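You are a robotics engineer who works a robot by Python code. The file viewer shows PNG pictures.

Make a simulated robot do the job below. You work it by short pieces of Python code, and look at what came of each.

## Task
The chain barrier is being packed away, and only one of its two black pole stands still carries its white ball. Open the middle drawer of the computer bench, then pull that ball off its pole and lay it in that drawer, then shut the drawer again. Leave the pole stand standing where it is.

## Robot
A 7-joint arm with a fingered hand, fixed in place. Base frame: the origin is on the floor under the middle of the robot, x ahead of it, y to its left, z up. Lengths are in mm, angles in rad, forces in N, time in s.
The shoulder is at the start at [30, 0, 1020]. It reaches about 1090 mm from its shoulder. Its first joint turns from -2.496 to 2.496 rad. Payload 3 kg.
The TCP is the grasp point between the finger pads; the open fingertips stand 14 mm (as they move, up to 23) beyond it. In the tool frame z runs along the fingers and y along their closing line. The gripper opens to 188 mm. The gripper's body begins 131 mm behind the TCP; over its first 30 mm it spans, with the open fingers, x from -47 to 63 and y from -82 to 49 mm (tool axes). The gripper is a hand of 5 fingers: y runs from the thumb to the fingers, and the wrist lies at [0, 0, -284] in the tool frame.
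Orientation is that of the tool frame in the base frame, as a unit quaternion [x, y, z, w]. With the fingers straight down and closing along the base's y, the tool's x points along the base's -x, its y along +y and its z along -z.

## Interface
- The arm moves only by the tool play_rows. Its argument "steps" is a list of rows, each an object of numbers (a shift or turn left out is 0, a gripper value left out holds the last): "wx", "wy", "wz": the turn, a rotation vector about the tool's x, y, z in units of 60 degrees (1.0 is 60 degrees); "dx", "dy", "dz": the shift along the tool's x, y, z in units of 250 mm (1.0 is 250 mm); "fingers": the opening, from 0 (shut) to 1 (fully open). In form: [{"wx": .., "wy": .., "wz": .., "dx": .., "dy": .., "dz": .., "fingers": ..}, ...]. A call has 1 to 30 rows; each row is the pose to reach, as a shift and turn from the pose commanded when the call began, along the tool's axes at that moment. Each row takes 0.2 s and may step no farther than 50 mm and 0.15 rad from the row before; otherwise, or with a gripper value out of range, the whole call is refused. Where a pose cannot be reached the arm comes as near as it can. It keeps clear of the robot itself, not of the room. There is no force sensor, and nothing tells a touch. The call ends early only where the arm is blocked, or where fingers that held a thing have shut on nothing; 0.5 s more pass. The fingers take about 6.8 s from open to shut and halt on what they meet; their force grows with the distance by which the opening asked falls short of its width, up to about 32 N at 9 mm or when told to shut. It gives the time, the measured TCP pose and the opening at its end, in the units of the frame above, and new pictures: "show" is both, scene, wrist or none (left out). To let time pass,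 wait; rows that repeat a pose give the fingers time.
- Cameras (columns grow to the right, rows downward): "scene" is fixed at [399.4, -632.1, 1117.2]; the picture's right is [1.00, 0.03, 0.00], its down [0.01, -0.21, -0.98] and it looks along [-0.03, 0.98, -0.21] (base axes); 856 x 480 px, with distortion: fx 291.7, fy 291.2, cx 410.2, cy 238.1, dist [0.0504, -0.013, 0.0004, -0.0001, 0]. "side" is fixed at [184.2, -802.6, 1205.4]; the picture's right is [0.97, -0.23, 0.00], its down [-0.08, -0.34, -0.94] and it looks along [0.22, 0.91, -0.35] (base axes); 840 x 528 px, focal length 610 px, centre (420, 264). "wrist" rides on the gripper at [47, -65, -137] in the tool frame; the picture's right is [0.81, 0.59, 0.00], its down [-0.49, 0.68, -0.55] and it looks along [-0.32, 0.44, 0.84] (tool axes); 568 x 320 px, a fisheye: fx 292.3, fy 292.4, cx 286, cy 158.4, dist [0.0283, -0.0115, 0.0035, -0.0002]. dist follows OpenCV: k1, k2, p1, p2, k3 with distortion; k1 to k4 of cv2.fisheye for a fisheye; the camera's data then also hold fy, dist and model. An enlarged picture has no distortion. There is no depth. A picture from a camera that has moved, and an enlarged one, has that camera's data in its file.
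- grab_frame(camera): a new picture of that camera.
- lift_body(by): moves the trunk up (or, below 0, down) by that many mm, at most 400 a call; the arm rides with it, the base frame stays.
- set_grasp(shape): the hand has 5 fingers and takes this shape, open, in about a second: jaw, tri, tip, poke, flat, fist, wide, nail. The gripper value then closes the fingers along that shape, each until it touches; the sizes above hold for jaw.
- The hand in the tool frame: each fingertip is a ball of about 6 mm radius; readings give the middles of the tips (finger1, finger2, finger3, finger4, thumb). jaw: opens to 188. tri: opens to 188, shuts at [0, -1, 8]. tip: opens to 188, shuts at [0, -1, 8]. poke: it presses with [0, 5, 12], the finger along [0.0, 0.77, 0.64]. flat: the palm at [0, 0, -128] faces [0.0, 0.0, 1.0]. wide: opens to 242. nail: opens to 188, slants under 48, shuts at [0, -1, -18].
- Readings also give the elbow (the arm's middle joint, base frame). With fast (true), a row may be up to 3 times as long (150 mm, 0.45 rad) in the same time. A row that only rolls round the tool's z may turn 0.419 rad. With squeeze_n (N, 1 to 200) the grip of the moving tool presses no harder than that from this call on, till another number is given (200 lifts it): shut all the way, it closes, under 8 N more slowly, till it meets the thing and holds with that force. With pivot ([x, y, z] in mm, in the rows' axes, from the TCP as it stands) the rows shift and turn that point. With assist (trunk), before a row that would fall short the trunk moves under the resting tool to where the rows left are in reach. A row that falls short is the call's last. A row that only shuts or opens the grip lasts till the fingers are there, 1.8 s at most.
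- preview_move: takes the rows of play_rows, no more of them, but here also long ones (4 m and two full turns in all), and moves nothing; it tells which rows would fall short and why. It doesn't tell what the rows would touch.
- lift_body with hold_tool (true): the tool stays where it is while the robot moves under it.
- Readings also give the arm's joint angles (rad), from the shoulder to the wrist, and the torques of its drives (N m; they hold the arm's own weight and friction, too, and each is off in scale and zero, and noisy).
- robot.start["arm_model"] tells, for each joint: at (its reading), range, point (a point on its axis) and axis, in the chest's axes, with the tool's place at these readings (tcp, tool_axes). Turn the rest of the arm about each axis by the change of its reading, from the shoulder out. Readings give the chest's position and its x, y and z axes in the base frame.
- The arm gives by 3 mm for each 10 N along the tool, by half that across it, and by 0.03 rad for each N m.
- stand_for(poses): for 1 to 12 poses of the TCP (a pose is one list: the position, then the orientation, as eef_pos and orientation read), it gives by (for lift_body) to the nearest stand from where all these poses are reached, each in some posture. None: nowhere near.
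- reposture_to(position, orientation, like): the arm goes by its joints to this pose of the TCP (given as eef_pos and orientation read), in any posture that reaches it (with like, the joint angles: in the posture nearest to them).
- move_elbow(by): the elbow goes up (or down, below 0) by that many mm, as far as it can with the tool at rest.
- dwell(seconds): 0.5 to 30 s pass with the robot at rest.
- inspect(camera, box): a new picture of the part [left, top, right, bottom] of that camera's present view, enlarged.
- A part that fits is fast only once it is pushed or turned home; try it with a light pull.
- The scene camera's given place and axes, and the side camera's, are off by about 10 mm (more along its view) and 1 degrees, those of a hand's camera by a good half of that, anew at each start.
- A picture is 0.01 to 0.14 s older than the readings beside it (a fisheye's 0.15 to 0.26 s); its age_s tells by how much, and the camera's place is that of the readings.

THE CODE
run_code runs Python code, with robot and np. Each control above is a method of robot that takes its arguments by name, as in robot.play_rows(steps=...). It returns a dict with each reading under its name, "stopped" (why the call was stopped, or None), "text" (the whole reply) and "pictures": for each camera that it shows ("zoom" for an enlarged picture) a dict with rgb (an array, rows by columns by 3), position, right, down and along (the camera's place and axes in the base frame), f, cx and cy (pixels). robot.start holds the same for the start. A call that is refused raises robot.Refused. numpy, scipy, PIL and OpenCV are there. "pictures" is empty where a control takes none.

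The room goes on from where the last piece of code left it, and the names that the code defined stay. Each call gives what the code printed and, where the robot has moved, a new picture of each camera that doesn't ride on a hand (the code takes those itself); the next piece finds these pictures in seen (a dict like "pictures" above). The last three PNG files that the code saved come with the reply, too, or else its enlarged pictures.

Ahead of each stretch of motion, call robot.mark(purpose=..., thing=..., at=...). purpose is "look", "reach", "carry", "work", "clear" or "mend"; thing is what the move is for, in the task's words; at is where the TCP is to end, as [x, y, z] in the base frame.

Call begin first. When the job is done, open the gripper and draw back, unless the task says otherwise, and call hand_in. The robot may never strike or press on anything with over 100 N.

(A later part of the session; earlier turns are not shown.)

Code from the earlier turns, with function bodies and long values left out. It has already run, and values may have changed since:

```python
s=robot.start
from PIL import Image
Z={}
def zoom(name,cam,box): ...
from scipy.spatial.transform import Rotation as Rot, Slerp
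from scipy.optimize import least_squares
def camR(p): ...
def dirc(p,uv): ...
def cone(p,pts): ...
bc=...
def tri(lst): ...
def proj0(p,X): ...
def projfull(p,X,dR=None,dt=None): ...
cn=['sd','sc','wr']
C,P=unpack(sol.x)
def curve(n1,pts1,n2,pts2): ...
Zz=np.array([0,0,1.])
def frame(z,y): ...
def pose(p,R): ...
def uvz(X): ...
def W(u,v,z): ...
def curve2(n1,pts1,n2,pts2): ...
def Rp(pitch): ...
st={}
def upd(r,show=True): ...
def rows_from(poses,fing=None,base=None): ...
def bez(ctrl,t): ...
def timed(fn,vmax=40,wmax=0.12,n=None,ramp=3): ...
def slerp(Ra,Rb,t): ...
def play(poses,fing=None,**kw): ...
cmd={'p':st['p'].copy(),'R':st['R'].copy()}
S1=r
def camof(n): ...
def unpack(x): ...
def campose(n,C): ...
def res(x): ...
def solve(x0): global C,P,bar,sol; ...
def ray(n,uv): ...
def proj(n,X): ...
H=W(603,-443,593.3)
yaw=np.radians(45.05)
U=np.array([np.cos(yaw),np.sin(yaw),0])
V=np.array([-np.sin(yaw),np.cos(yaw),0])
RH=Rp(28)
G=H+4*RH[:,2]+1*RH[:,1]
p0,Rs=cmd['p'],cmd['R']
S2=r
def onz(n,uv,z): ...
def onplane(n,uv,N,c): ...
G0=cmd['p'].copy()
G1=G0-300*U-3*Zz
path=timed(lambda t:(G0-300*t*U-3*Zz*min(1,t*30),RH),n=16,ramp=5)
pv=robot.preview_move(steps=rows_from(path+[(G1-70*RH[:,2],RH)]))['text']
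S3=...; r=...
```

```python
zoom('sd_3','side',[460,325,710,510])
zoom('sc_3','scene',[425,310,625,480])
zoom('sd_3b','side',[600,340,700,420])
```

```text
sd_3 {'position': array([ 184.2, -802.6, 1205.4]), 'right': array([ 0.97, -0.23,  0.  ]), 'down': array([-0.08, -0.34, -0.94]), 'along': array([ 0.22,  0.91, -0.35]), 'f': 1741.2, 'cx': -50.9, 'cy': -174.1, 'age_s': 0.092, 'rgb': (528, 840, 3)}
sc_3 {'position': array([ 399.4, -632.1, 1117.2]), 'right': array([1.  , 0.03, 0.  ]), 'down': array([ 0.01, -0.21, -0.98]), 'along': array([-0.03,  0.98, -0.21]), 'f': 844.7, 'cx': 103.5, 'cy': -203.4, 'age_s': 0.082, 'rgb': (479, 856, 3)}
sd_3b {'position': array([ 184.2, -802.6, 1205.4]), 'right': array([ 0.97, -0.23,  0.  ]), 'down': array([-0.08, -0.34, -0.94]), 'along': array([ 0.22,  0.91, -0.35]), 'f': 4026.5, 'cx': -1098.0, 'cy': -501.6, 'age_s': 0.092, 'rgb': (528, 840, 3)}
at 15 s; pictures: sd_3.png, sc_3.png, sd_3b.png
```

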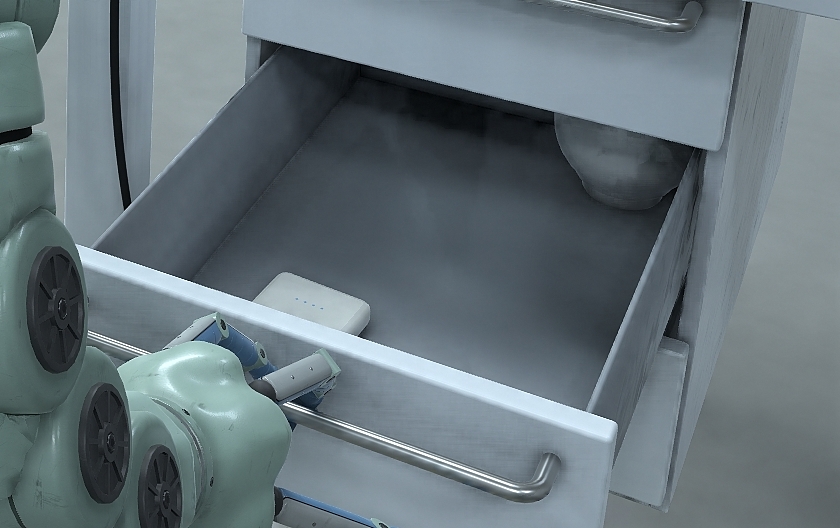

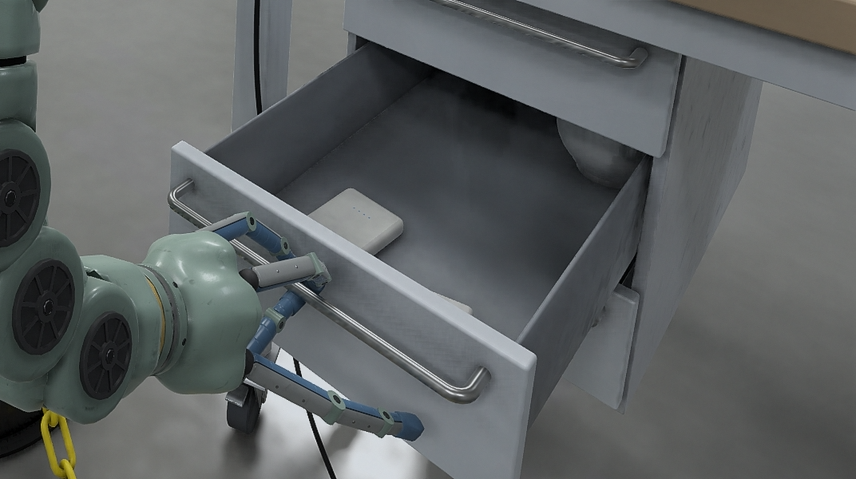

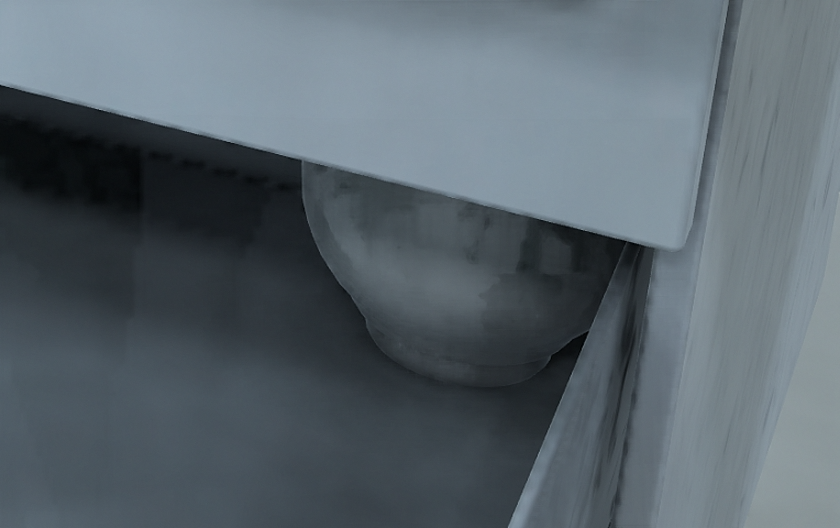

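```python
def t2(*a):
    X,e=tri([ray(n,uv) for n,uv in a]);return uvz(X),np.round(e,1)
print('front top right',t2(('sd_3',(614,430)),('sc_3',(533,362))))
print('back left floor corner',t2(('sd_3',(359,75)),('sc_3',(436,68))))
print('power bank BL',t2(('sd_3',(283,271)),('sc_3',(350,187))))
print('power bank BR',t2(('sd_3',(371,304)),('sc_3',(404,221))))
print('right wall top',t2(('sd_3',(586,411)),('sc_3',(517,342))))
print('left wall top',t2(('sd_3',(92,247)),('sc_3',(204,152))))
for z in [490,495,500,505]:
    print(z,'left floor edge',uvz(onz('sd_3',(192,279),z)),uvz(onz('sd_3',(359,75),z)),uvz(onz('sc_3',(277,194),z)),'ball2 foot',uvz(onz('sd_3b',(462,387),z)))
print('white thing',uvz(onz('sc_3',(470,308),510)),uvz(onz('sc_3',(436,292),510)))
print('pb',uvz(onz('sc_3',(309,215),515)),uvz(onz('sc_3',(372,250),515)))
a,h=cone(Z['sd_3b'],[(302,165),(305,215),(325,265),(355,305),(570,342),(588,331)]);print(h)
o,R=campose('sd_3b',C);print('ball2',uvz(o+R@a*53/np.sin(h)))
for c in cn:
    o,R=campose(c+'_ball',C);print(c,2*np.sin(bc[c][1])*np.linalg.norm(P['ball']-o))
B=P['ball'];print(B)
for n,uv in [('sd_ball',(327,293)),('sd_ball',(473,285)),('sc_ball',(376,270)),('sc_ball',(480,268))]:
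    o,d=ray(n,uv);N=B-o;N[2]=0;N/=np.linalg.norm(N);print(n,onplane(n,uv,N,B@N)-B)
```

```text
front top right (array([ 349.92, -599.82,  617.12]), array([0.3, 0.3]))
back left floor corner (array([ 851.32, -302.47,  505.22]), array([0.3, 0.3]))
power bank BL (array([ 543.35, -354.88,  512.11]), array([0.1, 0.1]))
power bank BR (array([ 540.11, -417.79,  510.18]), array([0.1, 0.1]))
right wall top (array([ 366.41, -583.55,  610.24]), array([0.8, 0.8]))
left wall top (array([ 366.84, -297.81,  611.8 ]), array([0.8, 0.8]))
490 left floor edge [ 533.09 -293.12  490.  ] [ 879.94 -293.64  490.  ] [ 501.95 -292.36  490.  ] ball2 foot [ 776.11 -532.18  490.  ]
495 left floor edge [ 526.33 -295.94  495.  ] [ 870.75 -296.45  495.  ] [ 496.44 -295.95  495.  ] ball2 foot [ 767.65 -533.32  495.  ]
500 left floor edge [ 519.57 -298.75  500.  ] [ 861.56 -299.26  500.  ] [ 490.93 -299.55  500.  ] ball2 foot [ 759.19 -534.47  500.  ]
505 left floor edge [ 512.81 -301.56  505.  ] [ 852.38 -302.07  505.  ] [ 485.43 -303.14  505.  ] ball2 foot [ 750.73 -535.61  505.  ]
white thing [ 481.44 -510.42  510.  ] [ 476.69 -481.6   510.  ]
pb [ 472.11 -350.72  515.  ] [ 475.35 -418.54  515.  ]
0.03788987979587441
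ball2 [ 792.65 -526.15  551.71]
sd 107.40297969442412
sc 107.49957348025895
wr 108.9977359734139
[174.68 411.23 909.7 ]
sd_ball [-33.01  -0.31 -46.83]
sd_ball [ 31.73   0.3  -48.29]
sc_ball [-31.47  -6.45 -47.2 ]
sc_ball [ 31.93   6.54 -48.24]
at 15 s; pictures: none, as the robot has not moved
```

```python
Ga=cmd['p'].copy()
G2=Ga-50*U-1.5*Zz
path=timed(lambda t:(Ga+(G2-Ga)*t,RH),n=6,ramp=2)
pv=robot.preview_move(steps=rows_from(path+[(G2-45*RH[:,2],RH)]))['text'];print(pv)
if pv.startswith('every row'):
    robot.mark(purpose='work',thing='middle drawer',at=[float(a) for a in G2])
    r=play(path,fing=0,show='wrist')
    Image.fromarray(r['pictures']['wrist']['rgb']).resize((1136,640),Image.LANCZOS).save('w4.png')
    Z['w4']=r['pictures']['wrist'];S4=r
    zoom('sd_4','side',[440,325,720,528])
```

```text
every row is in reach
fingertips at the last pose, as now bent (base frame): [[388.0, -91.0, 576.0], [471.0, -147.0, 609.0], [476.0, -153.0, 609.0], [532.0, -237.0, 576.0], [470.0, -154.0, 607.0]]
time_s: 16.8
eef_pos: [495.4, -128.7, 586.1]
orientation: [0.327, 0.793, 0.476, 0.196]
width: 0.0
shape: tri
fingertips: [[101.7, -33.0, 6.0], [2.6, 5.9, 8.2], [-4.1, 5.2, 8.2], [-103.1, -33.3, 6.2], [-0.6, 2.2, 3.9]]
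joint angles: [0.222, 0.611, 0.485, 0.253, 1.131, 0.482, -2.841]
joint torques: [2.56, -16.04, 3.29, -3.7, 0.97, 4.88, -0.38]
elbow: [275.6, -267.8, 931.0]
joints allow a turn about the tool's z of: [5.934, -0.175]
trunk travel left (down, up): [-28.0, 462.0]
chest position: [0.3, 0.5, 1005.8]
chest axes: [[1.0, 0.0, -0.0002], [0.0, 1.0, 0.0004], [0.0002, -0.0004, 1.0]]
uvz [ 258.91 -441.53  586.1 ]
stopped None err [-0.79 -2.22 -1.71]
sd_4 {'position': array([ 184.2, -802.6, 1205.4]), 'right': array([ 0.97, -0.23,  0.  ]), 'down': array([-0.08, -0.34, -0.94]), 'along': array([ 0.22,  0.91, -0.35]), 'f': 1586.8, 'cx': 3.8, 'cy': -158.7, 'age_s': 0.082, 'rgb': (528, 840, 3)}
at 17 s; pictures: scene, side, w4.png, sd_4.png
```

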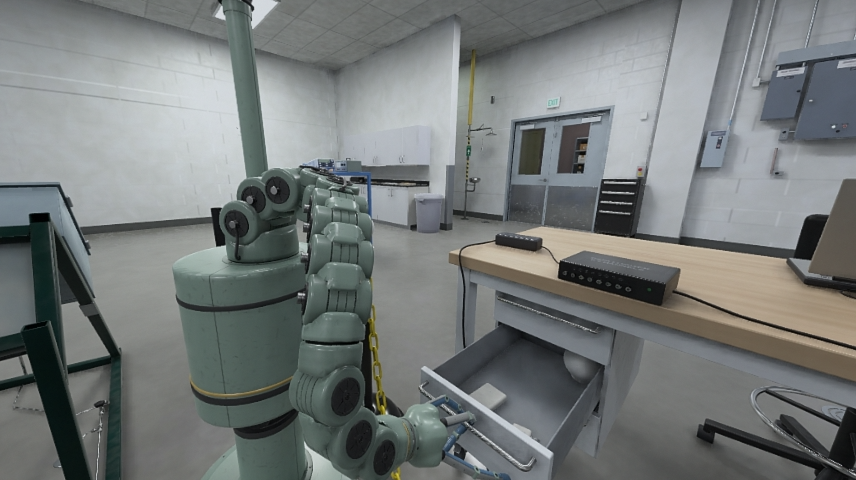

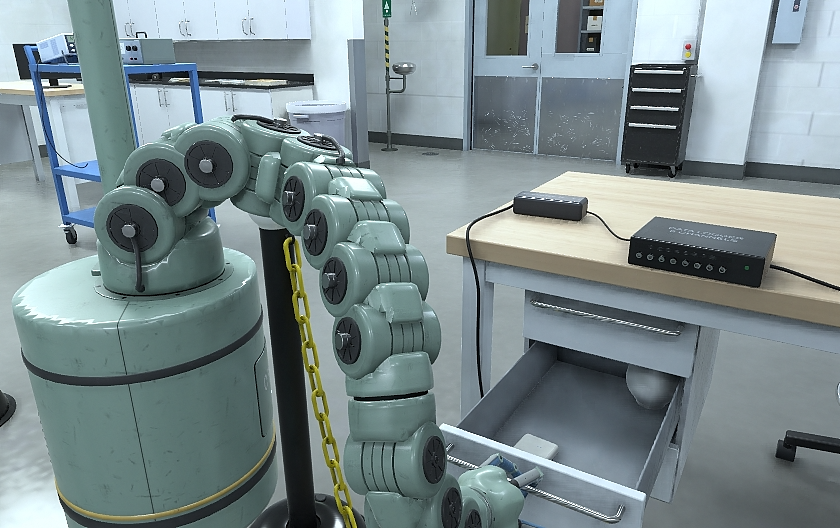

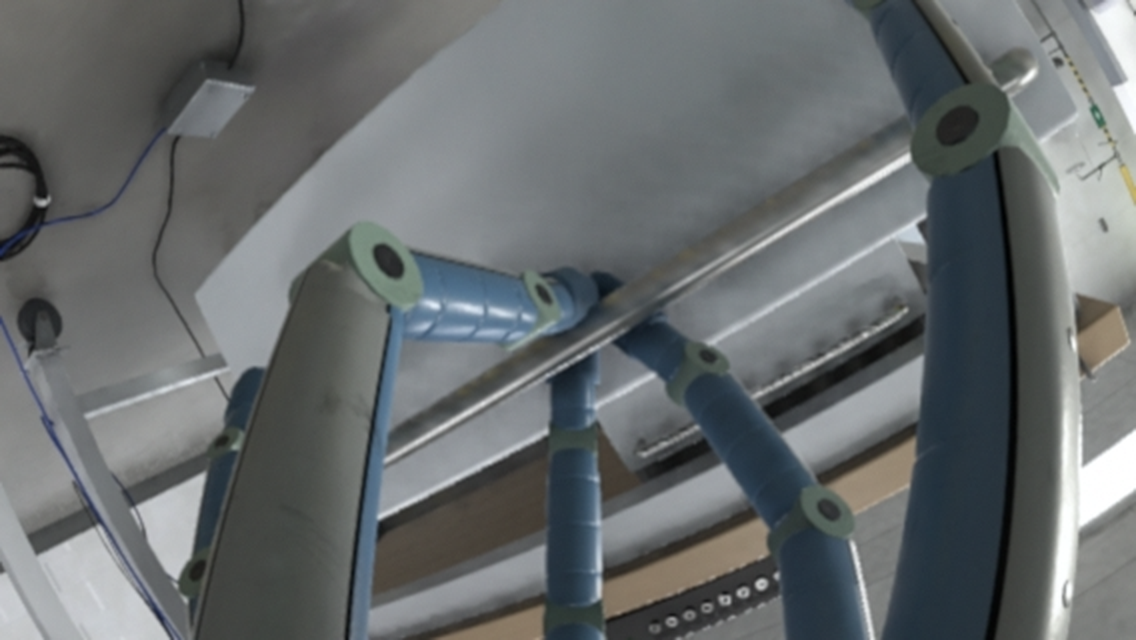

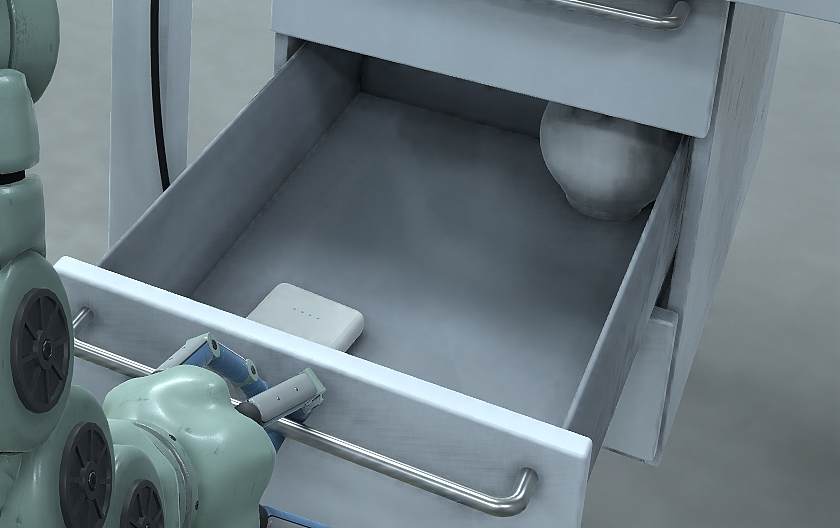

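```python
def rot(ax,a): return Rot.from_rotvec(np.array(ax,float)*a).as_matrix()
def Ry_(a): c,s_=np.cos(a),np.sin(a);return np.array([[c,0,s_],[0,1,0],[-s_,0,c]])
def Rx_(a): c,s_=np.cos(a),np.sin(a);return np.array([[1,0,0],[0,c,-s_],[0,s_,c]])
def Rz_(a): c,s_=np.cos(a),np.sin(a);return np.array([[c,-s_,0],[s_,c,0],[0,0,1]])
def fk(q,L,cz,off=0.):
    p=np.array([30,0,cz-85.]);R=Rz_(-q[0]);pts=[p.copy()]
    seq=[(L[0],Ry_(q[1])),(L[1],Ry_(q[1])),(L[1],Ry_(q[1])),(L[2],Rx_(q[2])),(L[3],Rx_(q[2])),(L[4],Ry_(q[3])),(L[5],Ry_(q[3])),(L[5],Ry_(q[3])),(L[5],Ry_(q[3])),(L[6],Rz_(q[4])),(L[7],Ry_(q[5])),(L[8],Ry_(q[5])),(L[8],Ry_(q[5])),(L[9],Rz_(q[6]+L[10]))]
    for l,M in seq:
        p=p+R[:,2]*l;R=R@M;pts.append(p.copy())
    return p,R,np.array(pts)
data=[s,S1,S2,S3,S4]
L0=np.array([50,65,65,65,60,60,55,55,55,230,0.])
p,R,_=fk(s['joint angles'],L0,1105);print(p,R)
L0[10]=Rot.from_matrix(R.T@Rot.from_quat(s['orientation']).as_matrix()).as_rotvec()[2]
def rf(L):
    r=[]
    for d in data:
        p,R,pts=fk(d['joint angles'],L,d['chest position'][2])
        p=p+np.array([*d['chest position'][:2],0])
        r+=list(p-d['eef_pos'])+list(200*Rot.from_matrix(R.T@Rot.from_quat(d['orientation']).as_matrix()).as_rotvec())
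        r+=list(pts[EI]-d['elbow'])
    return np.array(r+list((L-L0)*0.02))
for EI in [7,8,9]:
    so=least_squares(rf,L0);print(EI,so.cost,so.x)
```

```text
[ 490.46 -284.3  1146.62] [[ 0. -1. -0.]
 [-1. -0. -0.]
 [ 0.  0. -1.]]
7 934.1189192188407 [148.68 -31.51 272.45 -96.85 301.37   3.66  48.95  48.95  73.23 267.38   1.57]
8 402.8078781024944 [123.13  11.23 193.78 -61.01 155.88  67.68  19.29  19.29  71.27 273.23   1.57]
9 13.672400550405936 [ 88.16  57.02  64.89  60.85  65.42  59.08  60.91  60.91  56.93 288.04   1.57]
at 17 s; pictures: none, as the robot has not moved
```

```python
Lf=so.x.copy();rng=np.array(s['arm_model']['range']);mid=rng.mean(1);half=(rng[:,1]-rng[:,0])/2
def ik(p,R,q0,cz=1005.8,wm=1.0):
    def f(q):
        pp,RR,_=fk(q,Lf,cz)
        return np.concatenate([pp-p,300*Rot.from_matrix(RR.T@R).as_rotvec(),wm*((q-mid)/half)**3,0.3*(q-q0)])
    o=least_squares(f,np.clip(q0,rng[:,0]+1e-4,rng[:,1]-1e-4),bounds=(rng[:,0],rng[:,1]),max_nfev=80)
    return o.x,np.linalg.norm(o.fun[:6])
def Rt(az,th,roll=0):
    a=np.radians(th);h=np.array([np.cos(np.radians(az)),np.sin(np.radians(az)),0])
    return frame(h*np.sin(a)-Zz*np.cos(a),h)@Rz_(np.radians(roll))
for th in [8,12,16]:
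  for az in [30,71,95,120,150]:
    R=Rt(az,th);q0=np.array([-1.2,0.2,0,0.3,0,0.4,-1.57])
    out=[ik(p,R,q0) for p in [B+12*R[:,2],B-110*R[:,2]]]
    print(th,az,*[f'{q} {e:.1f}' for q,e in out])
for th in [8,12,16]:
    R=Rt(45,th);q0=np.array([0,0.5,0,0.3,0,0.1,-1.57])
    out=[ik(p,R,q0) for p in [W(500,-490,535),W(470,-490,720),W(400,-450,950)]]
    print('place',th,*[f'{q} {e:.1f}' for q,e in out])
    print(robot.stand_for(poses=[pose(W(500,-490,530),R)])['text'])
```

```text
8 30 [-1.08  0.11 -0.28  0.44  0.54  0.32  0.49] 0.0 [-1.06  0.07 -0.22  0.36  0.36  0.46  0.61] 0.0
8 71 [-1.07  0.11 -0.22  0.46  0.54  0.3  -0.33] 0.0 [-1.05  0.06 -0.16  0.39  0.34  0.43 -0.19] 0.0
8 95 [-1.07  0.11 -0.14  0.46  0.44  0.29 -0.74] 0.0 [-1.06  0.07 -0.09  0.38  0.25  0.43 -0.61] 0.0
8 120 [-1.11  0.13 -0.05  0.44  0.25  0.31 -1.09] 0.0 [-1.09  0.09 -0.01  0.36  0.15  0.45 -1.02] 0.0
8 150 [-1.19  0.15  0.07  0.41  0.02  0.34 -1.5 ] 0.0 [-1.14  0.12  0.05  0.32  0.05  0.5  -1.51] 0.0
12 30 [-1.13  0.1  -0.3   0.46  0.56  0.29  0.5 ] 0.0 [-1.1   0.04 -0.26  0.39  0.41  0.43  0.61] 0.0
12 71 [-1.09  0.09 -0.22  0.49  0.62  0.26 -0.41] 0.0 [-1.04  0.02 -0.18  0.43  0.43  0.39 -0.27] 0.0
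12 95 [-1.08  0.1  -0.12  0.48  0.47  0.26 -0.81] 0.0 [-1.03  0.04 -0.08  0.42  0.3   0.39 -0.69] 0.0
12 120 [-1.1   0.12  0.    0.46  0.23  0.28 -1.14] 0.0 [-1.06  0.07  0.02  0.39  0.15  0.43 -1.08] 0.0
12 150 [-1.18  0.15  0.12  0.41 -0.01  0.34 -1.54] 0.0 [-1.12  0.12  0.09  0.32  0.04  0.49 -1.56] 0.0
16 30 [-1.19  0.09 -0.32  0.48  0.58  0.26  0.52] 0.0 [-1.16  0.02 -0.3   0.42  0.44  0.4   0.62] 0.0
16 71 [-1.13  0.07 -0.21  0.52  0.69  0.21 -0.49] 0.0 [-1.05 -0.01 -0.2   0.47  0.52  0.35 -0.35] 0.0
16 95 [-1.08  0.09 -0.07  0.51  0.48  0.22 -0.88] 0.0 [-1.    0.01 -0.07  0.46  0.35  0.36 -0.77] 0.0
16 120 [-1.09  0.11  0.06  0.48  0.19  0.26 -1.18] 0.0 [-1.03  0.06  0.06  0.41  0.13  0.4  -1.13] 0.0
16 150 [-1.17  0.15  0.17  0.41 -0.04  0.34 -1.58] 0.0 [-1.1   0.12  0.13  0.33  0.04  0.49 -1.61] 0.0
place 8 [ 0.04  0.65  0.   -0.02  0.11  0.38 -0.87] 13.8 [ 0.03  0.46  0.04  0.12  0.1   0.4  -0.92] 0.0 [ 0.09  0.27  0.03  0.2   0.07  0.49 -0.92] 0.0
by: None
place 12 [ 0.06  0.65  0.01 -0.01  0.18  0.37 -0.93] 5.1 [ 0.03  0.44  0.06  0.16  0.16  0.35 -1.  ] 0.0 [ 0.1   0.25  0.05  0.23  0.1   0.46 -0.97] 0.0
by: None
place 16 [ 0.09  0.63  0.01  0.02  0.27  0.33 -1.02] 0.0 [ 0.03  0.42  0.09  0.19  0.22  0.32 -1.09] 0.0 [ 0.1   0.23  0.08  0.26  0.12  0.42 -1.02] 0.0
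by: 0.0
at 17 s; pictures: scene, side
```

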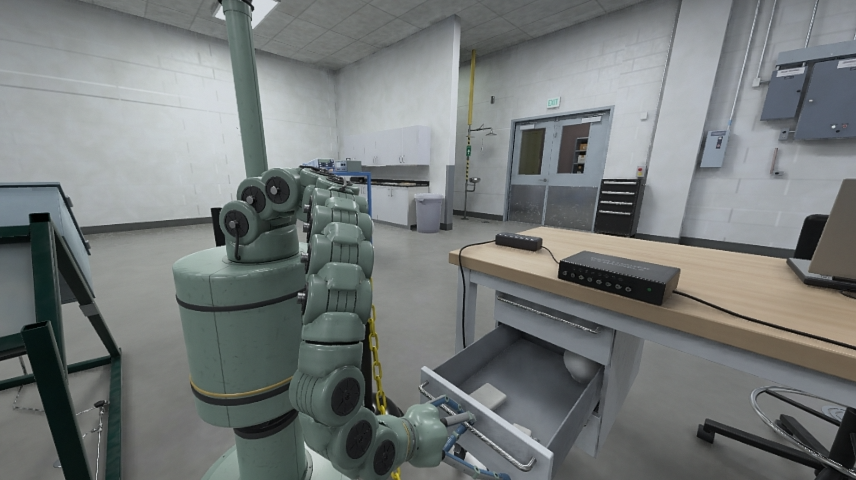

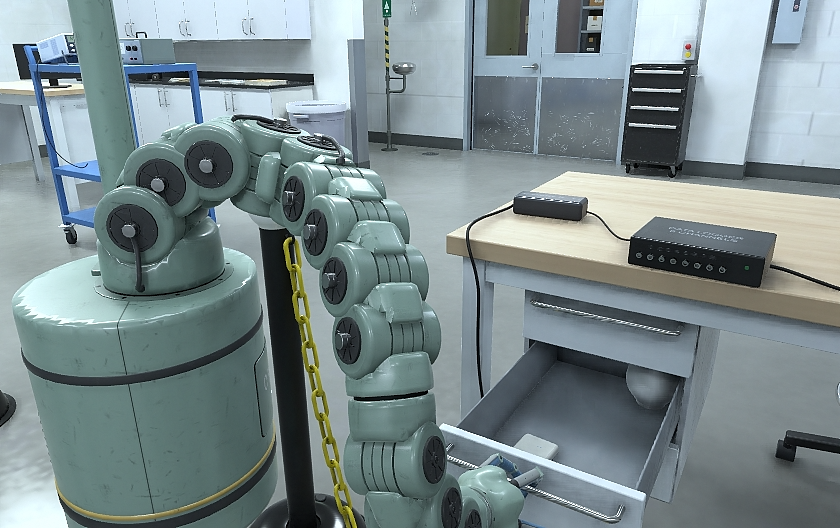

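```python
def clear_table(pts):
    d=np.concatenate([np.linspace(a,b,8) for a,b in zip(pts[:-1],pts[1:])])
    w=np.stack([d@U,d@V,d[:,2]],1)
    def box(lo,hi): return np.linalg.norm(np.maximum(np.maximum(np.array(lo)-w,w-np.array(hi)),0),axis=1).min()
    return box([565,-2000,812],[1290,-140,849]),box([585,-2000,755],[1290,-160,812]),box([598,-580,728],[640,-300,742])
for th in [16,18,20]:
  for az in [20,32,45]:
    R=Rt(az,th,-36);q0=np.array([0,0.5,0,0.3,0,0.1,-1.57])
    p=W(512,-478,547)+10*R[:,2]
    q,e=ik(p,R,q0)
    print(th,az,q,round(e,1),np.round(clear_table(fk(q,Lf,1005.8)[2])))
from scipy.interpolate import CubicSpline
from scipy.spatial.transform import RotationSpline
def spline(wp):
    ps=np.array([w[0] for w in wp]);Rs=Rot.from_matrix([w[1] for w in wp])
    d=np.linalg.norm(np.diff(ps,axis=0),axis=1)+100*(Rs[:-1].inv()*Rs[1:]).magnitude()
    t=np.concatenate([[0],np.cumsum(d)]);t/=t[-1]
    cs=CubicSpline(t,ps,bc_type='natural');rs=RotationSpline(t,Rs)
    return lambda x:(cs(x),rs(x).as_matrix())
RB=Rt(100,18,-36)
preB=B-125*RB[:,2]
Ga=cmd['p'].copy()
wp=[(Ga,RH),(Ga-25*RH[:,2],RH),(Ga-52*RH[:,2]+3*Zz,Rp(30)),(W(205,-425,730),Rt(42,45,-8)),(W(320,-330,920),Rt(48,27,-22)),(W(430,-120,1045),Rt(70,19,-33)),(W(420,30,1060),Rt(88,18,-36)),(preB,RB)]
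path=timed(spline(wp),vmax=44,wmax=0.13,ramp=2)
print(len(path))
q=np.array(st['r']['joint angles'])
for p,R in path:
    q,e=ik(p,R,q);pts=fk(q,Lf,1005.8)[2];print(uvz(p).round(),q,round(e,1),np.round(clear_table(pts)[0]),np.round(np.linalg.norm(pts[-2][:2])))
print(robot.preview_move(steps=rows_from(path))['text'])
```

```text
16 20 [-0.    0.58  0.01  0.11  0.16  0.23 -1.1 ] 0.0 [118. 123. 129.]
16 32 [ 0.04  0.6   0.    0.08  0.22  0.27 -1.37] 0.0 [122. 127. 132.]
16 45 [ 0.07  0.63  0.    0.03  0.25  0.33 -1.61] 0.0 [124. 129. 133.]
18 20 [ 0.    0.57  0.01  0.14  0.21  0.2  -1.16] 0.0 [126. 130. 134.]
18 32 [ 0.05  0.58 -0.    0.11  0.28  0.24 -1.43] 0.0 [131. 134. 137.]
18 45 [ 0.09  0.61 -0.    0.05  0.31  0.3  -1.67] 0.0 [132. 135. 138.]
20 20 [ 0.02  0.56  0.01  0.16  0.27  0.17 -1.22] 0.0 [133. 136. 139.]
20 32 [ 0.08  0.58 -0.01  0.13  0.34  0.21 -1.5 ] 0.0 [139. 139. 142.]
20 45 [ 0.11  0.6  -0.01  0.08  0.36  0.28 -1.73] 0.0 [141. 141. 143.]
23
[ 240. -439.  598.] [ 0.64  0.56  0.28  0.31  1.09  0.41 -2.93] 0.0 389.0 440.0
[ 206. -439.  624.] [ 0.67  0.51  0.32  0.34  0.92  0.38 -2.9 ] 0.0 405.0 440.0
[ 194. -435.  665.] [ 0.67  0.43  0.39  0.39  0.71  0.31 -2.83] 0.0 399.0 433.0
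[ 199. -429.  708.] [ 0.68  0.35  0.43  0.45  0.5   0.22 -2.69] 0.0 381.0 421.0
[ 211. -421.  749.] [ 0.67  0.28  0.43  0.49  0.28  0.17 -2.45] 0.0 359.0 409.0
[ 228. -409.  788.] [ 0.64  0.22  0.41  0.52  0.09  0.14 -2.18] 0.0 338.0 400.0
[ 247. -395.  824.] [ 0.57  0.17  0.37  0.54 -0.02  0.14 -1.94] 0.0 318.0 393.0
[ 269. -377.  857.] [ 0.47  0.13  0.33  0.54 -0.09  0.16 -1.76] 0.0 296.0 389.0
[ 293. -357.  888.] [ 0.36  0.1   0.3   0.53 -0.14  0.18 -1.62] 0.0 275.0 387.0
[ 317. -334.  916.] [ 0.24  0.08  0.28  0.52 -0.16  0.22 -1.51] 0.0 257.0 386.0
[ 340. -308.  942.] [ 0.11  0.06  0.27  0.5  -0.18  0.25 -1.43] 0.0 243.0 386.0
[ 363. -279.  966.] [-0.02  0.04  0.25  0.48 -0.19  0.28 -1.37] 0.0 234.0 386.0
[ 383. -247.  988.] [-0.15  0.03  0.23  0.47 -0.19  0.31 -1.33] 0.0 228.0 386.0
[ 402. -213. 1007.] [-0.27  0.03  0.22  0.45 -0.18  0.34 -1.3 ] 0.0 227.0 385.0
[ 417. -176. 1025.] [-0.38  0.03  0.2   0.43 -0.16  0.36 -1.29] 0.0 230.0 384.0
[ 427. -136. 1040.] [-0.49  0.02  0.18  0.42 -0.14  0.38 -1.29] 0.0 235.0 382.0
[ 432.  -95. 1052.] [-0.59  0.02  0.17  0.41 -0.12  0.4  -1.3 ] 0.0 247.0 377.0
[ 432.  -52. 1060.] [-0.69  0.01  0.15  0.41 -0.11  0.41 -1.31] 0.0 265.0 370.0
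[ 427.   -8. 1063.] [-0.79  0.01  0.15  0.41 -0.09  0.41 -1.31] 0.0 286.0 363.0
[ 419.   34. 1059.] [-0.88  0.    0.14  0.42 -0.08  0.4  -1.31] 0.0 310.0 356.0
[ 409.   76. 1050.] [-0.98 -0.    0.13  0.43 -0.07  0.39 -1.29] 0.0 333.0 350.0
[ 398.  116. 1036.] [-1.07 -0.    0.12  0.45 -0.06  0.37 -1.27] 0.0 358.0 347.0
[ 392.  135. 1029.] [-1.12  0.    0.12  0.45 -0.06  0.36 -1.26] 0.0 371.0 347.0
every row is in reach
fingertips at the last pose, as now bent (base frame): [[135.0, 282.0, 996.0], [176.0, 375.0, 1021.0], [182.0, 380.0, 1023.0], [278.0, 423.0, 1033.0], [181.0, 374.0, 1025.0]]
at 17 s; pictures: scene, side
```

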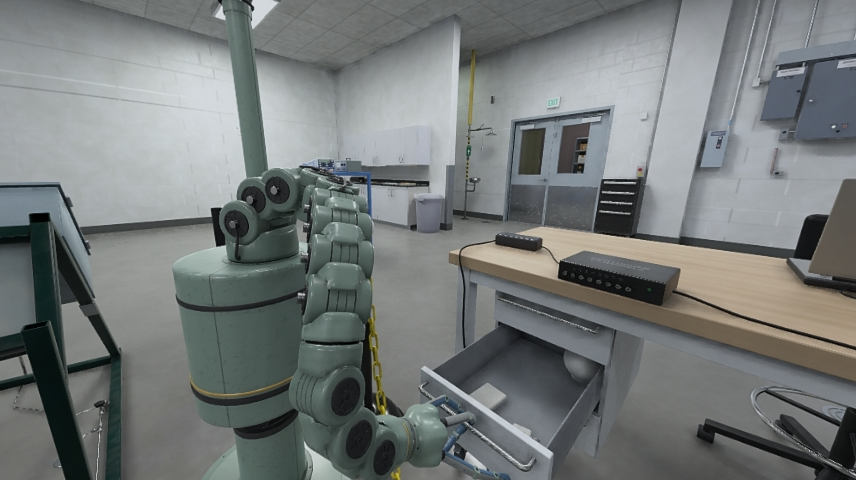

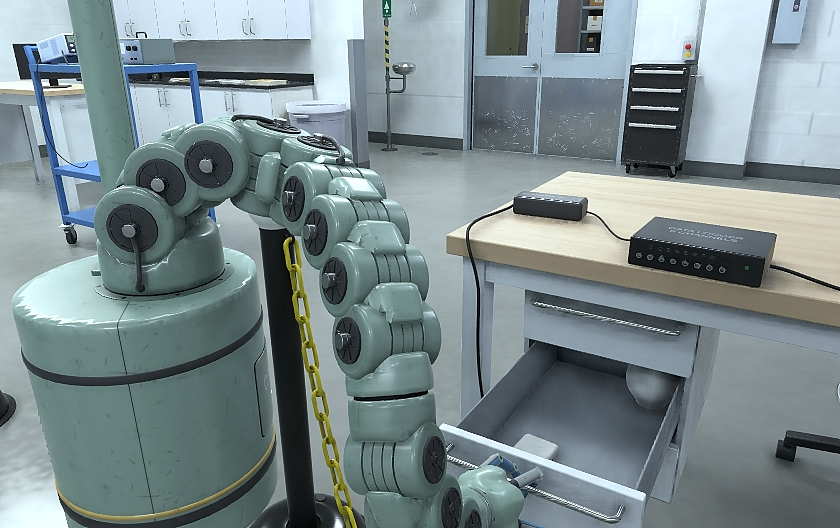

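```python
RB=Rt(95,16,-36)
preB=B-120*RB[:,2]
wp=[(Ga,RH),(Ga-25*RH[:,2],RH),(Ga-52*RH[:,2]+3*Zz,Rp(30)),(W(205,-425,730),Rt(42,45,-8)),(W(320,-330,920),Rt(47,26,-22)),(W(430,-120,1040),Rt(68,17,-33)),(W(420,30,1054),Rt(84,16,-36)),(preB,RB)]
path=timed(spline(wp),vmax=44,wmax=0.13,ramp=3)
print(len(path))
pv=robot.preview_move(steps=rows_from(path+[(B+12*RB[:,2],RB),(B+12*RB[:,2]+80*Zz,RB)]))['text'];print(pv)
if pv.startswith('every row'):
    robot.mark(purpose='clear',thing='handle of the middle drawer',at=[float(a) for a in Ga])
    r=play([(Ga,RH)],fing=0.17)
    robot.mark(purpose='reach',thing='white ball',at=[float(a) for a in B+12*RB[:,2]])
    r=play(path,fing=list(np.linspace(0.17,0.85,len(path))))
    upd(robot.set_grasp(shape='jaw'))
    r=robot.grab_frame(camera='wrist')
    Image.fromarray(r['pictures']['wrist']['rgb']).resize((1136,640),Image.LANCZOS).save('w5.png')
    Z['w5']=r['pictures']['wrist'];S5=st['r']
```

```text
24
every row is in reach
fingertips at the last pose, as now bent (base frame): [[120.0, 327.0, 948.0], [170.0, 417.0, 970.0], [176.0, 422.0, 972.0], [276.0, 456.0, 981.0], [175.0, 416.0, 974.0]]
time_s: 18.1
eef_pos: [495.3, -127.5, 588.1]
orientation: [0.327, 0.793, 0.476, 0.196]
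width: 32.5
shape: tri
fingertips: [[134.3, -42.9, -14.0], [13.3, 17.9, 7.7], [-12.4, 18.0, 7.6], [-137.6, -45.0, -17.6], [-0.3, -21.6, 7.3]]
joint angles: [0.22, 0.609, 0.489, 0.253, 1.124, 0.482, -2.841]
joint torques: [2.02, -9.58, 1.99, -1.93, 0.43, 0.62, -0.23]
elbow: [273.7, -267.5, 931.5]
joints allow a turn about the tool's z of: [5.934, -0.175]
trunk travel left (down, up): [-28.0, 462.0]
chest position: [0.1, 0.8, 1005.8]
chest axes: [[1.0, 0.0, 0.0], [0.0, 1.0, 0.0], [0.0, 0.0, 1.0]]
uvz [ 259.69 -440.61  588.1 ]
stopped None err [-0.01 -1.3   0.29]
time_s: 24.0
eef_pos: [179.0, 376.8, 1024.2]
orientation: [-0.345, 0.928, 0.134, 0.039]
width: 156.9
shape: tri
fingertips: [[137.1, -44.6, -17.6], [50.9, 69.3, 7.4], [-51.5, 70.3, 8.3], [-137.6, -45.0, -17.6], [-0.3, -86.2, 7.2]]
joint angles: [-0.967, 0.003, -0.098, 0.45, 0.408, 0.375, -1.433]
joint torques: [2.64, -7.83, 1.57, -4.86, 0.16, -0.37, -0.34]
elbow: [78.0, 135.6, 1409.9]
joints allow a turn about the tool's z of: [0.0, -2.269]
trunk travel left (down, up): [-28.0, 462.0]
chest position: [0.1, 0.9, 1006.0]
chest axes: [[1.0, 0.0, 0.0], [0.0, 1.0, -0.0001], [0.0, 0.0001, 1.0]]
uvz [ 393.13  139.52 1024.2 ]
stopped None err [-0.03 -2.06 -0.86]
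time_s: 24.9
eef_pos: [179.1, 376.5, 1024.3]
orientation: [-0.345, 0.928, 0.135, 0.039]
width: 187.9
shape: jaw
fingertips: [[95.4, -31.4, 7.3], [59.1, 80.8, 8.1], [-58.7, 81.3, 8.0], [-95.8, -31.1, 8.0], [0.1, -99.7, 8.2]]
joint angles: [-0.965, 0.003, -0.098, 0.45, 0.408, 0.377, -1.435]
joint torques: [2.39, -7.04, 1.25, -4.32, 0.31, -0.45, -0.29]
elbow: [78.9, 135.4, 1409.4]
trunk travel left (down, up): [-28.0, 462.0]
chest position: [0.1, 0.8, 1006.0]
chest axes: [[1.0, 0.0, 0.0], [0.0, 1.0, 0.0], [0.0, 0.0, 1.0]]
uvz [ 392.99  139.24 1024.3 ]
at 25 s; pictures: scene, side, w5.png
```

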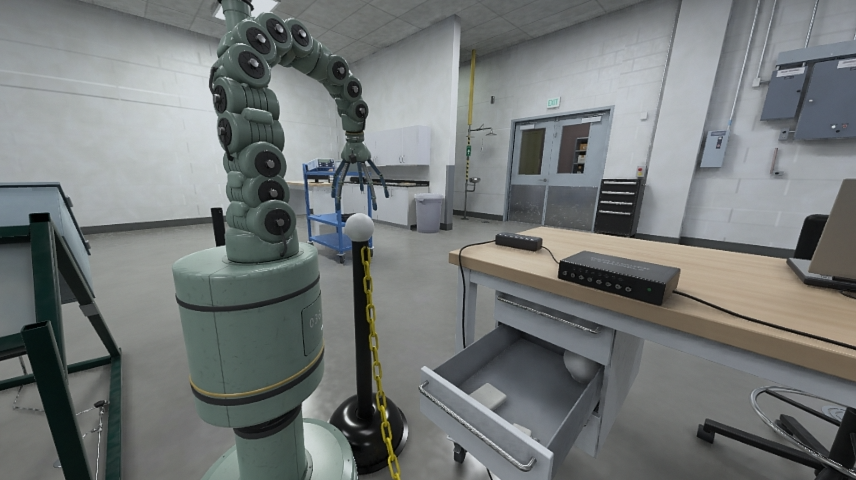

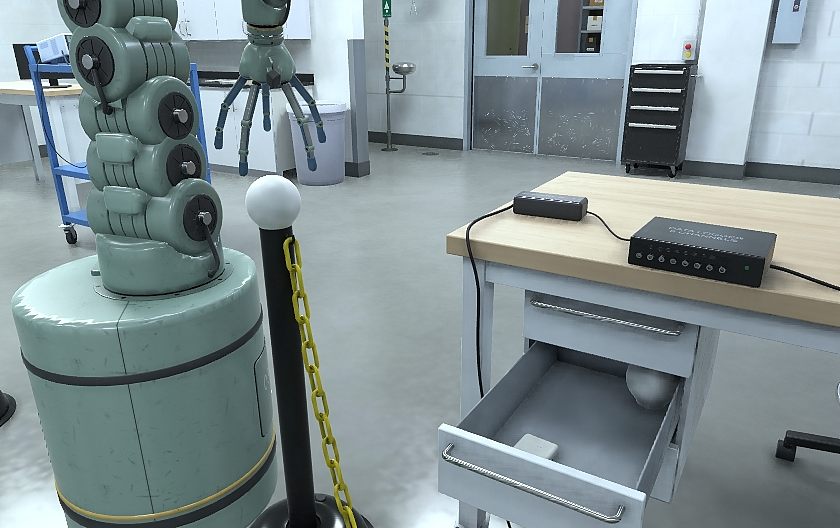

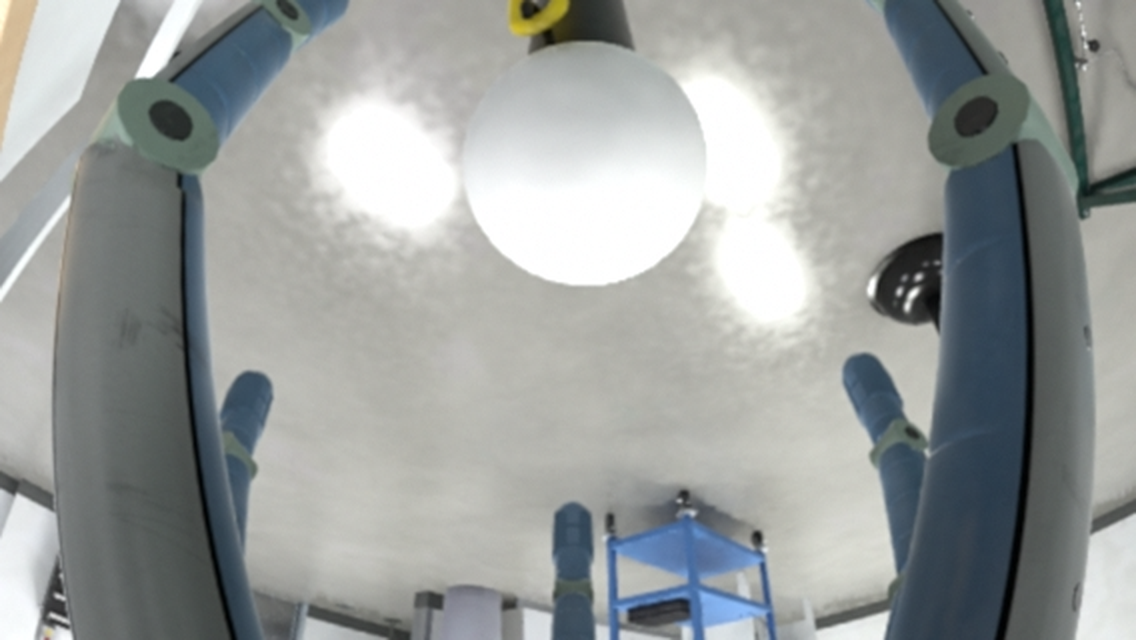

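```python
zoom('w5_b','wrist',[215,5,370,160])
zoom('sd_5','side',[200,120,340,250])
zoom('sc_5','scene',[320,175,405,255])
tips5=st['p']+np.array(S5['fingertips'])@st['R'].T
for n in ['sd_5','sc_5']: print(n,proj(n,tips5),proj(n,B))
print(proj('w5',tips5)*2,proj('w5',B)*2)
a,h=cone(Z['w5'],np.array([(463,165),(585,41),(706,163),(585,286),(499,78),(671,250),(499,251)])/2-0.25)
o,R=campose('w5',C);print(h,o+R@a*53.7/np.sin(h),B)
```

```text
w5_b {'position': array([ 187.2,  263.9, 1133.8]), 'right': array([-1.  , -0.08, -0.  ]), 'down': array([-0.06,  0.65,  0.76]), 'along': array([-0.06,  0.75, -0.65]), 'f': 951.6, 'cx': 258.7, 'cy': 562.3, 'age_s': 0.25, 'rgb': (568, 568, 3)}
sd_5 {'position': array([ 184.2, -802.6, 1205.4]), 'right': array([ 0.97, -0.23,  0.  ]), 'down': array([-0.08, -0.34, -0.94]), 'along': array([ 0.22,  0.91, -0.35]), 'f': 2477.9, 'cx': 1029.2, 'cy': 584.9, 'age_s': 0.11, 'rgb': (528, 840, 3)}
sc_5 {'position': array([ 399.4, -632.1, 1117.2]), 'right': array([1.  , 0.03, 0.  ]), 'down': array([ 0.01, -0.21, -0.98]), 'along': array([-0.03,  0.98, -0.21]), 'f': 1745.8, 'cx': 711.9, 'cy': 377.5, 'age_s': 0.1, 'rgb': (479, 856, 3)}
sd_5 [[305.9  213.85]
 [203.7  109.69]
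 [399.35  37.12]
 [619.77  84.1 ]
 [580.51 195.03]] [[434.94 335.09]]
sc_5 [[277.49 201.13]
 [247.2  129.22]
 [416.29  89.66]
 [563.63 127.97]
 [491.69 201.09]] [[410.32 314.09]]
[[821.14 -23.87]
 [865.23 365.62]
 [571.42 518.02]
 [272.34 372.44]
 [310.08 -14.95]] [[571.79 161.01]]
0.20633152908246188 [169.09 413.   908.73] [174.68 411.23 909.7 ]
at 25 s; pictures: w5_b.png, sd_5.png, sc_5.png
```

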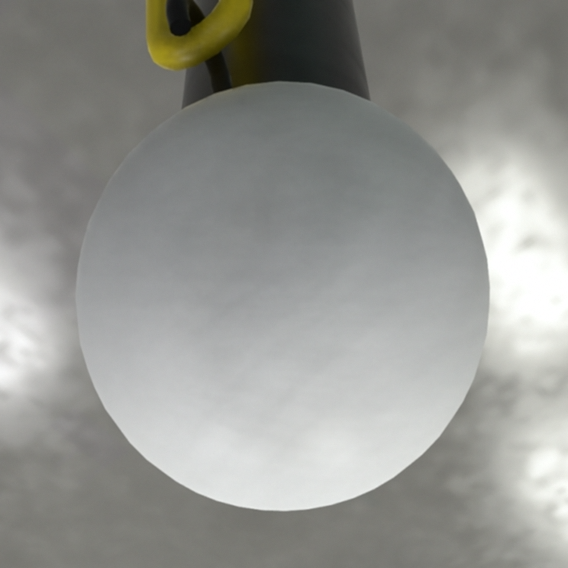

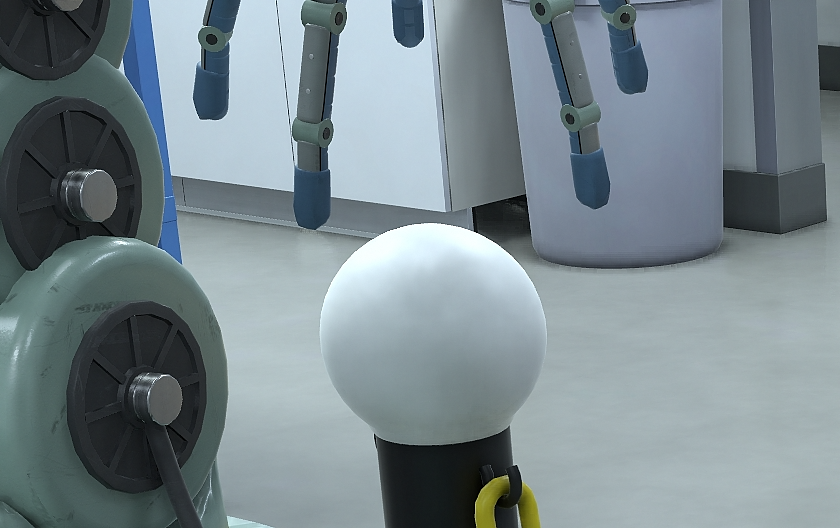

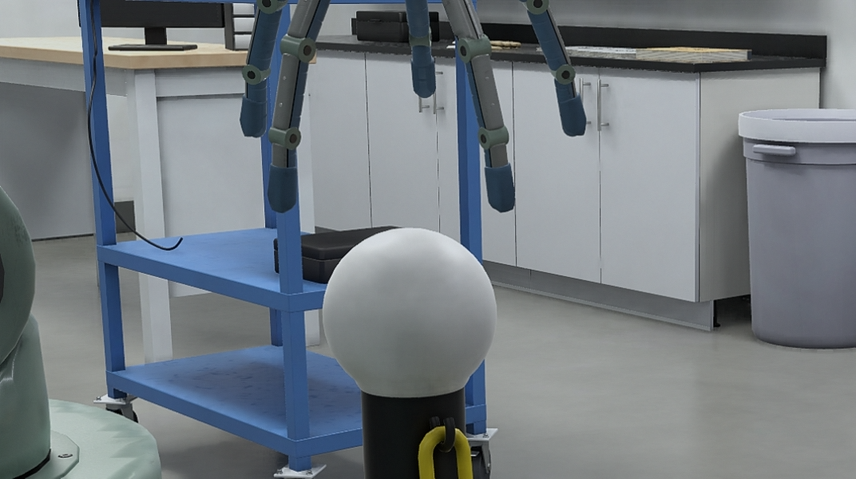

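```python
a,h=cone(Z['w5_b'],[(76,295),(283,81),(490,295),(283,511),(133,148),(432,147),(135,450),(430,451)])
o,R=campose('w5_b',C);print(h,o+R@a*53.7/np.sin(h))
B=np.array([169.7,412.5,908.7])
GB=B+12*RB[:,2]
p0=cmd['p'].copy()
path=timed(lambda t:(p0+(GB-p0)*t,RB),n=10,ramp=3)
robot.mark(purpose='reach',thing='white ball',at=[float(a) for a in GB])
r=play(path+[path[-1]],fing=list(np.linspace(1,0.69,11)[1:])+[0],show='wrist')
Image.fromarray(r['pictures']['wrist']['rgb']).resize((1136,640),Image.LANCZOS).save('w6.png')
Z['w6']=r['pictures']['wrist'];S6=r
zoom('sd_6','side',[200,120,340,250])
zoom('sc_6','scene',[320,175,405,255])
```

```text
0.20757603209507852 [168.35 412.27 910.17]
time_s: 29.8
eef_pos: [170.1, 415.3, 894.6]
orientation: [-0.347, 0.927, 0.139, 0.037]
width: 89.3
shape: jaw
fingertips: [[47.6, -16.2, 6.5], [30.5, 40.9, 6.5], [-30.2, 41.9, 7.3], [-47.5, -15.8, 7.5], [0.2, -49.6, 7.4]]
joint angles: [-1.103, 0.082, -0.047, 0.518, 0.419, 0.204, -1.468]
joint torques: [1.82, -17.27, 1.54, -10.22, 0.56, -0.56, -0.26]
elbow: [112.3, 199.7, 1349.3]
joints allow a turn about the tool's z of: [0.175, -2.443]
trunk travel left (down, up): [-28.0, 462.0]
chest position: [0.3, 1.0, 1005.9]
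chest axes: [[1.0, 0.0, -0.0002], [0.0, 1.0, -0.0002], [0.0002, 0.0002, 1.0]]
uvz [414.09 173.02 894.6 ]
stopped None err [ 0.14 -0.84 -2.56]
sd_6 {'position': array([ 184.2, -802.6, 1205.4]), 'right': array([ 0.97, -0.23,  0.  ]), 'down': array([-0.08, -0.34, -0.94]), 'along': array([ 0.22,  0.91, -0.35]), 'f': 2477.9, 'cx': 1029.2, 'cy': 584.9, 'age_s': 0.065, 'rgb': (528, 840, 3)}
sc_6 {'position': array([ 399.4, -632.1, 1117.2]), 'right': array([1.  , 0.03, 0.  ]), 'down': array([ 0.01, -0.21, -0.98]), 'along': array([-0.03,  0.98, -0.21]), 'f': 1745.8, 'cx': 711.9, 'cy': 377.5, 'age_s': 0.122, 'rgb': (479, 856, 3)}
at 30 s; pictures: scene, side, w6.png, sd_6.png, sc_6.png
```

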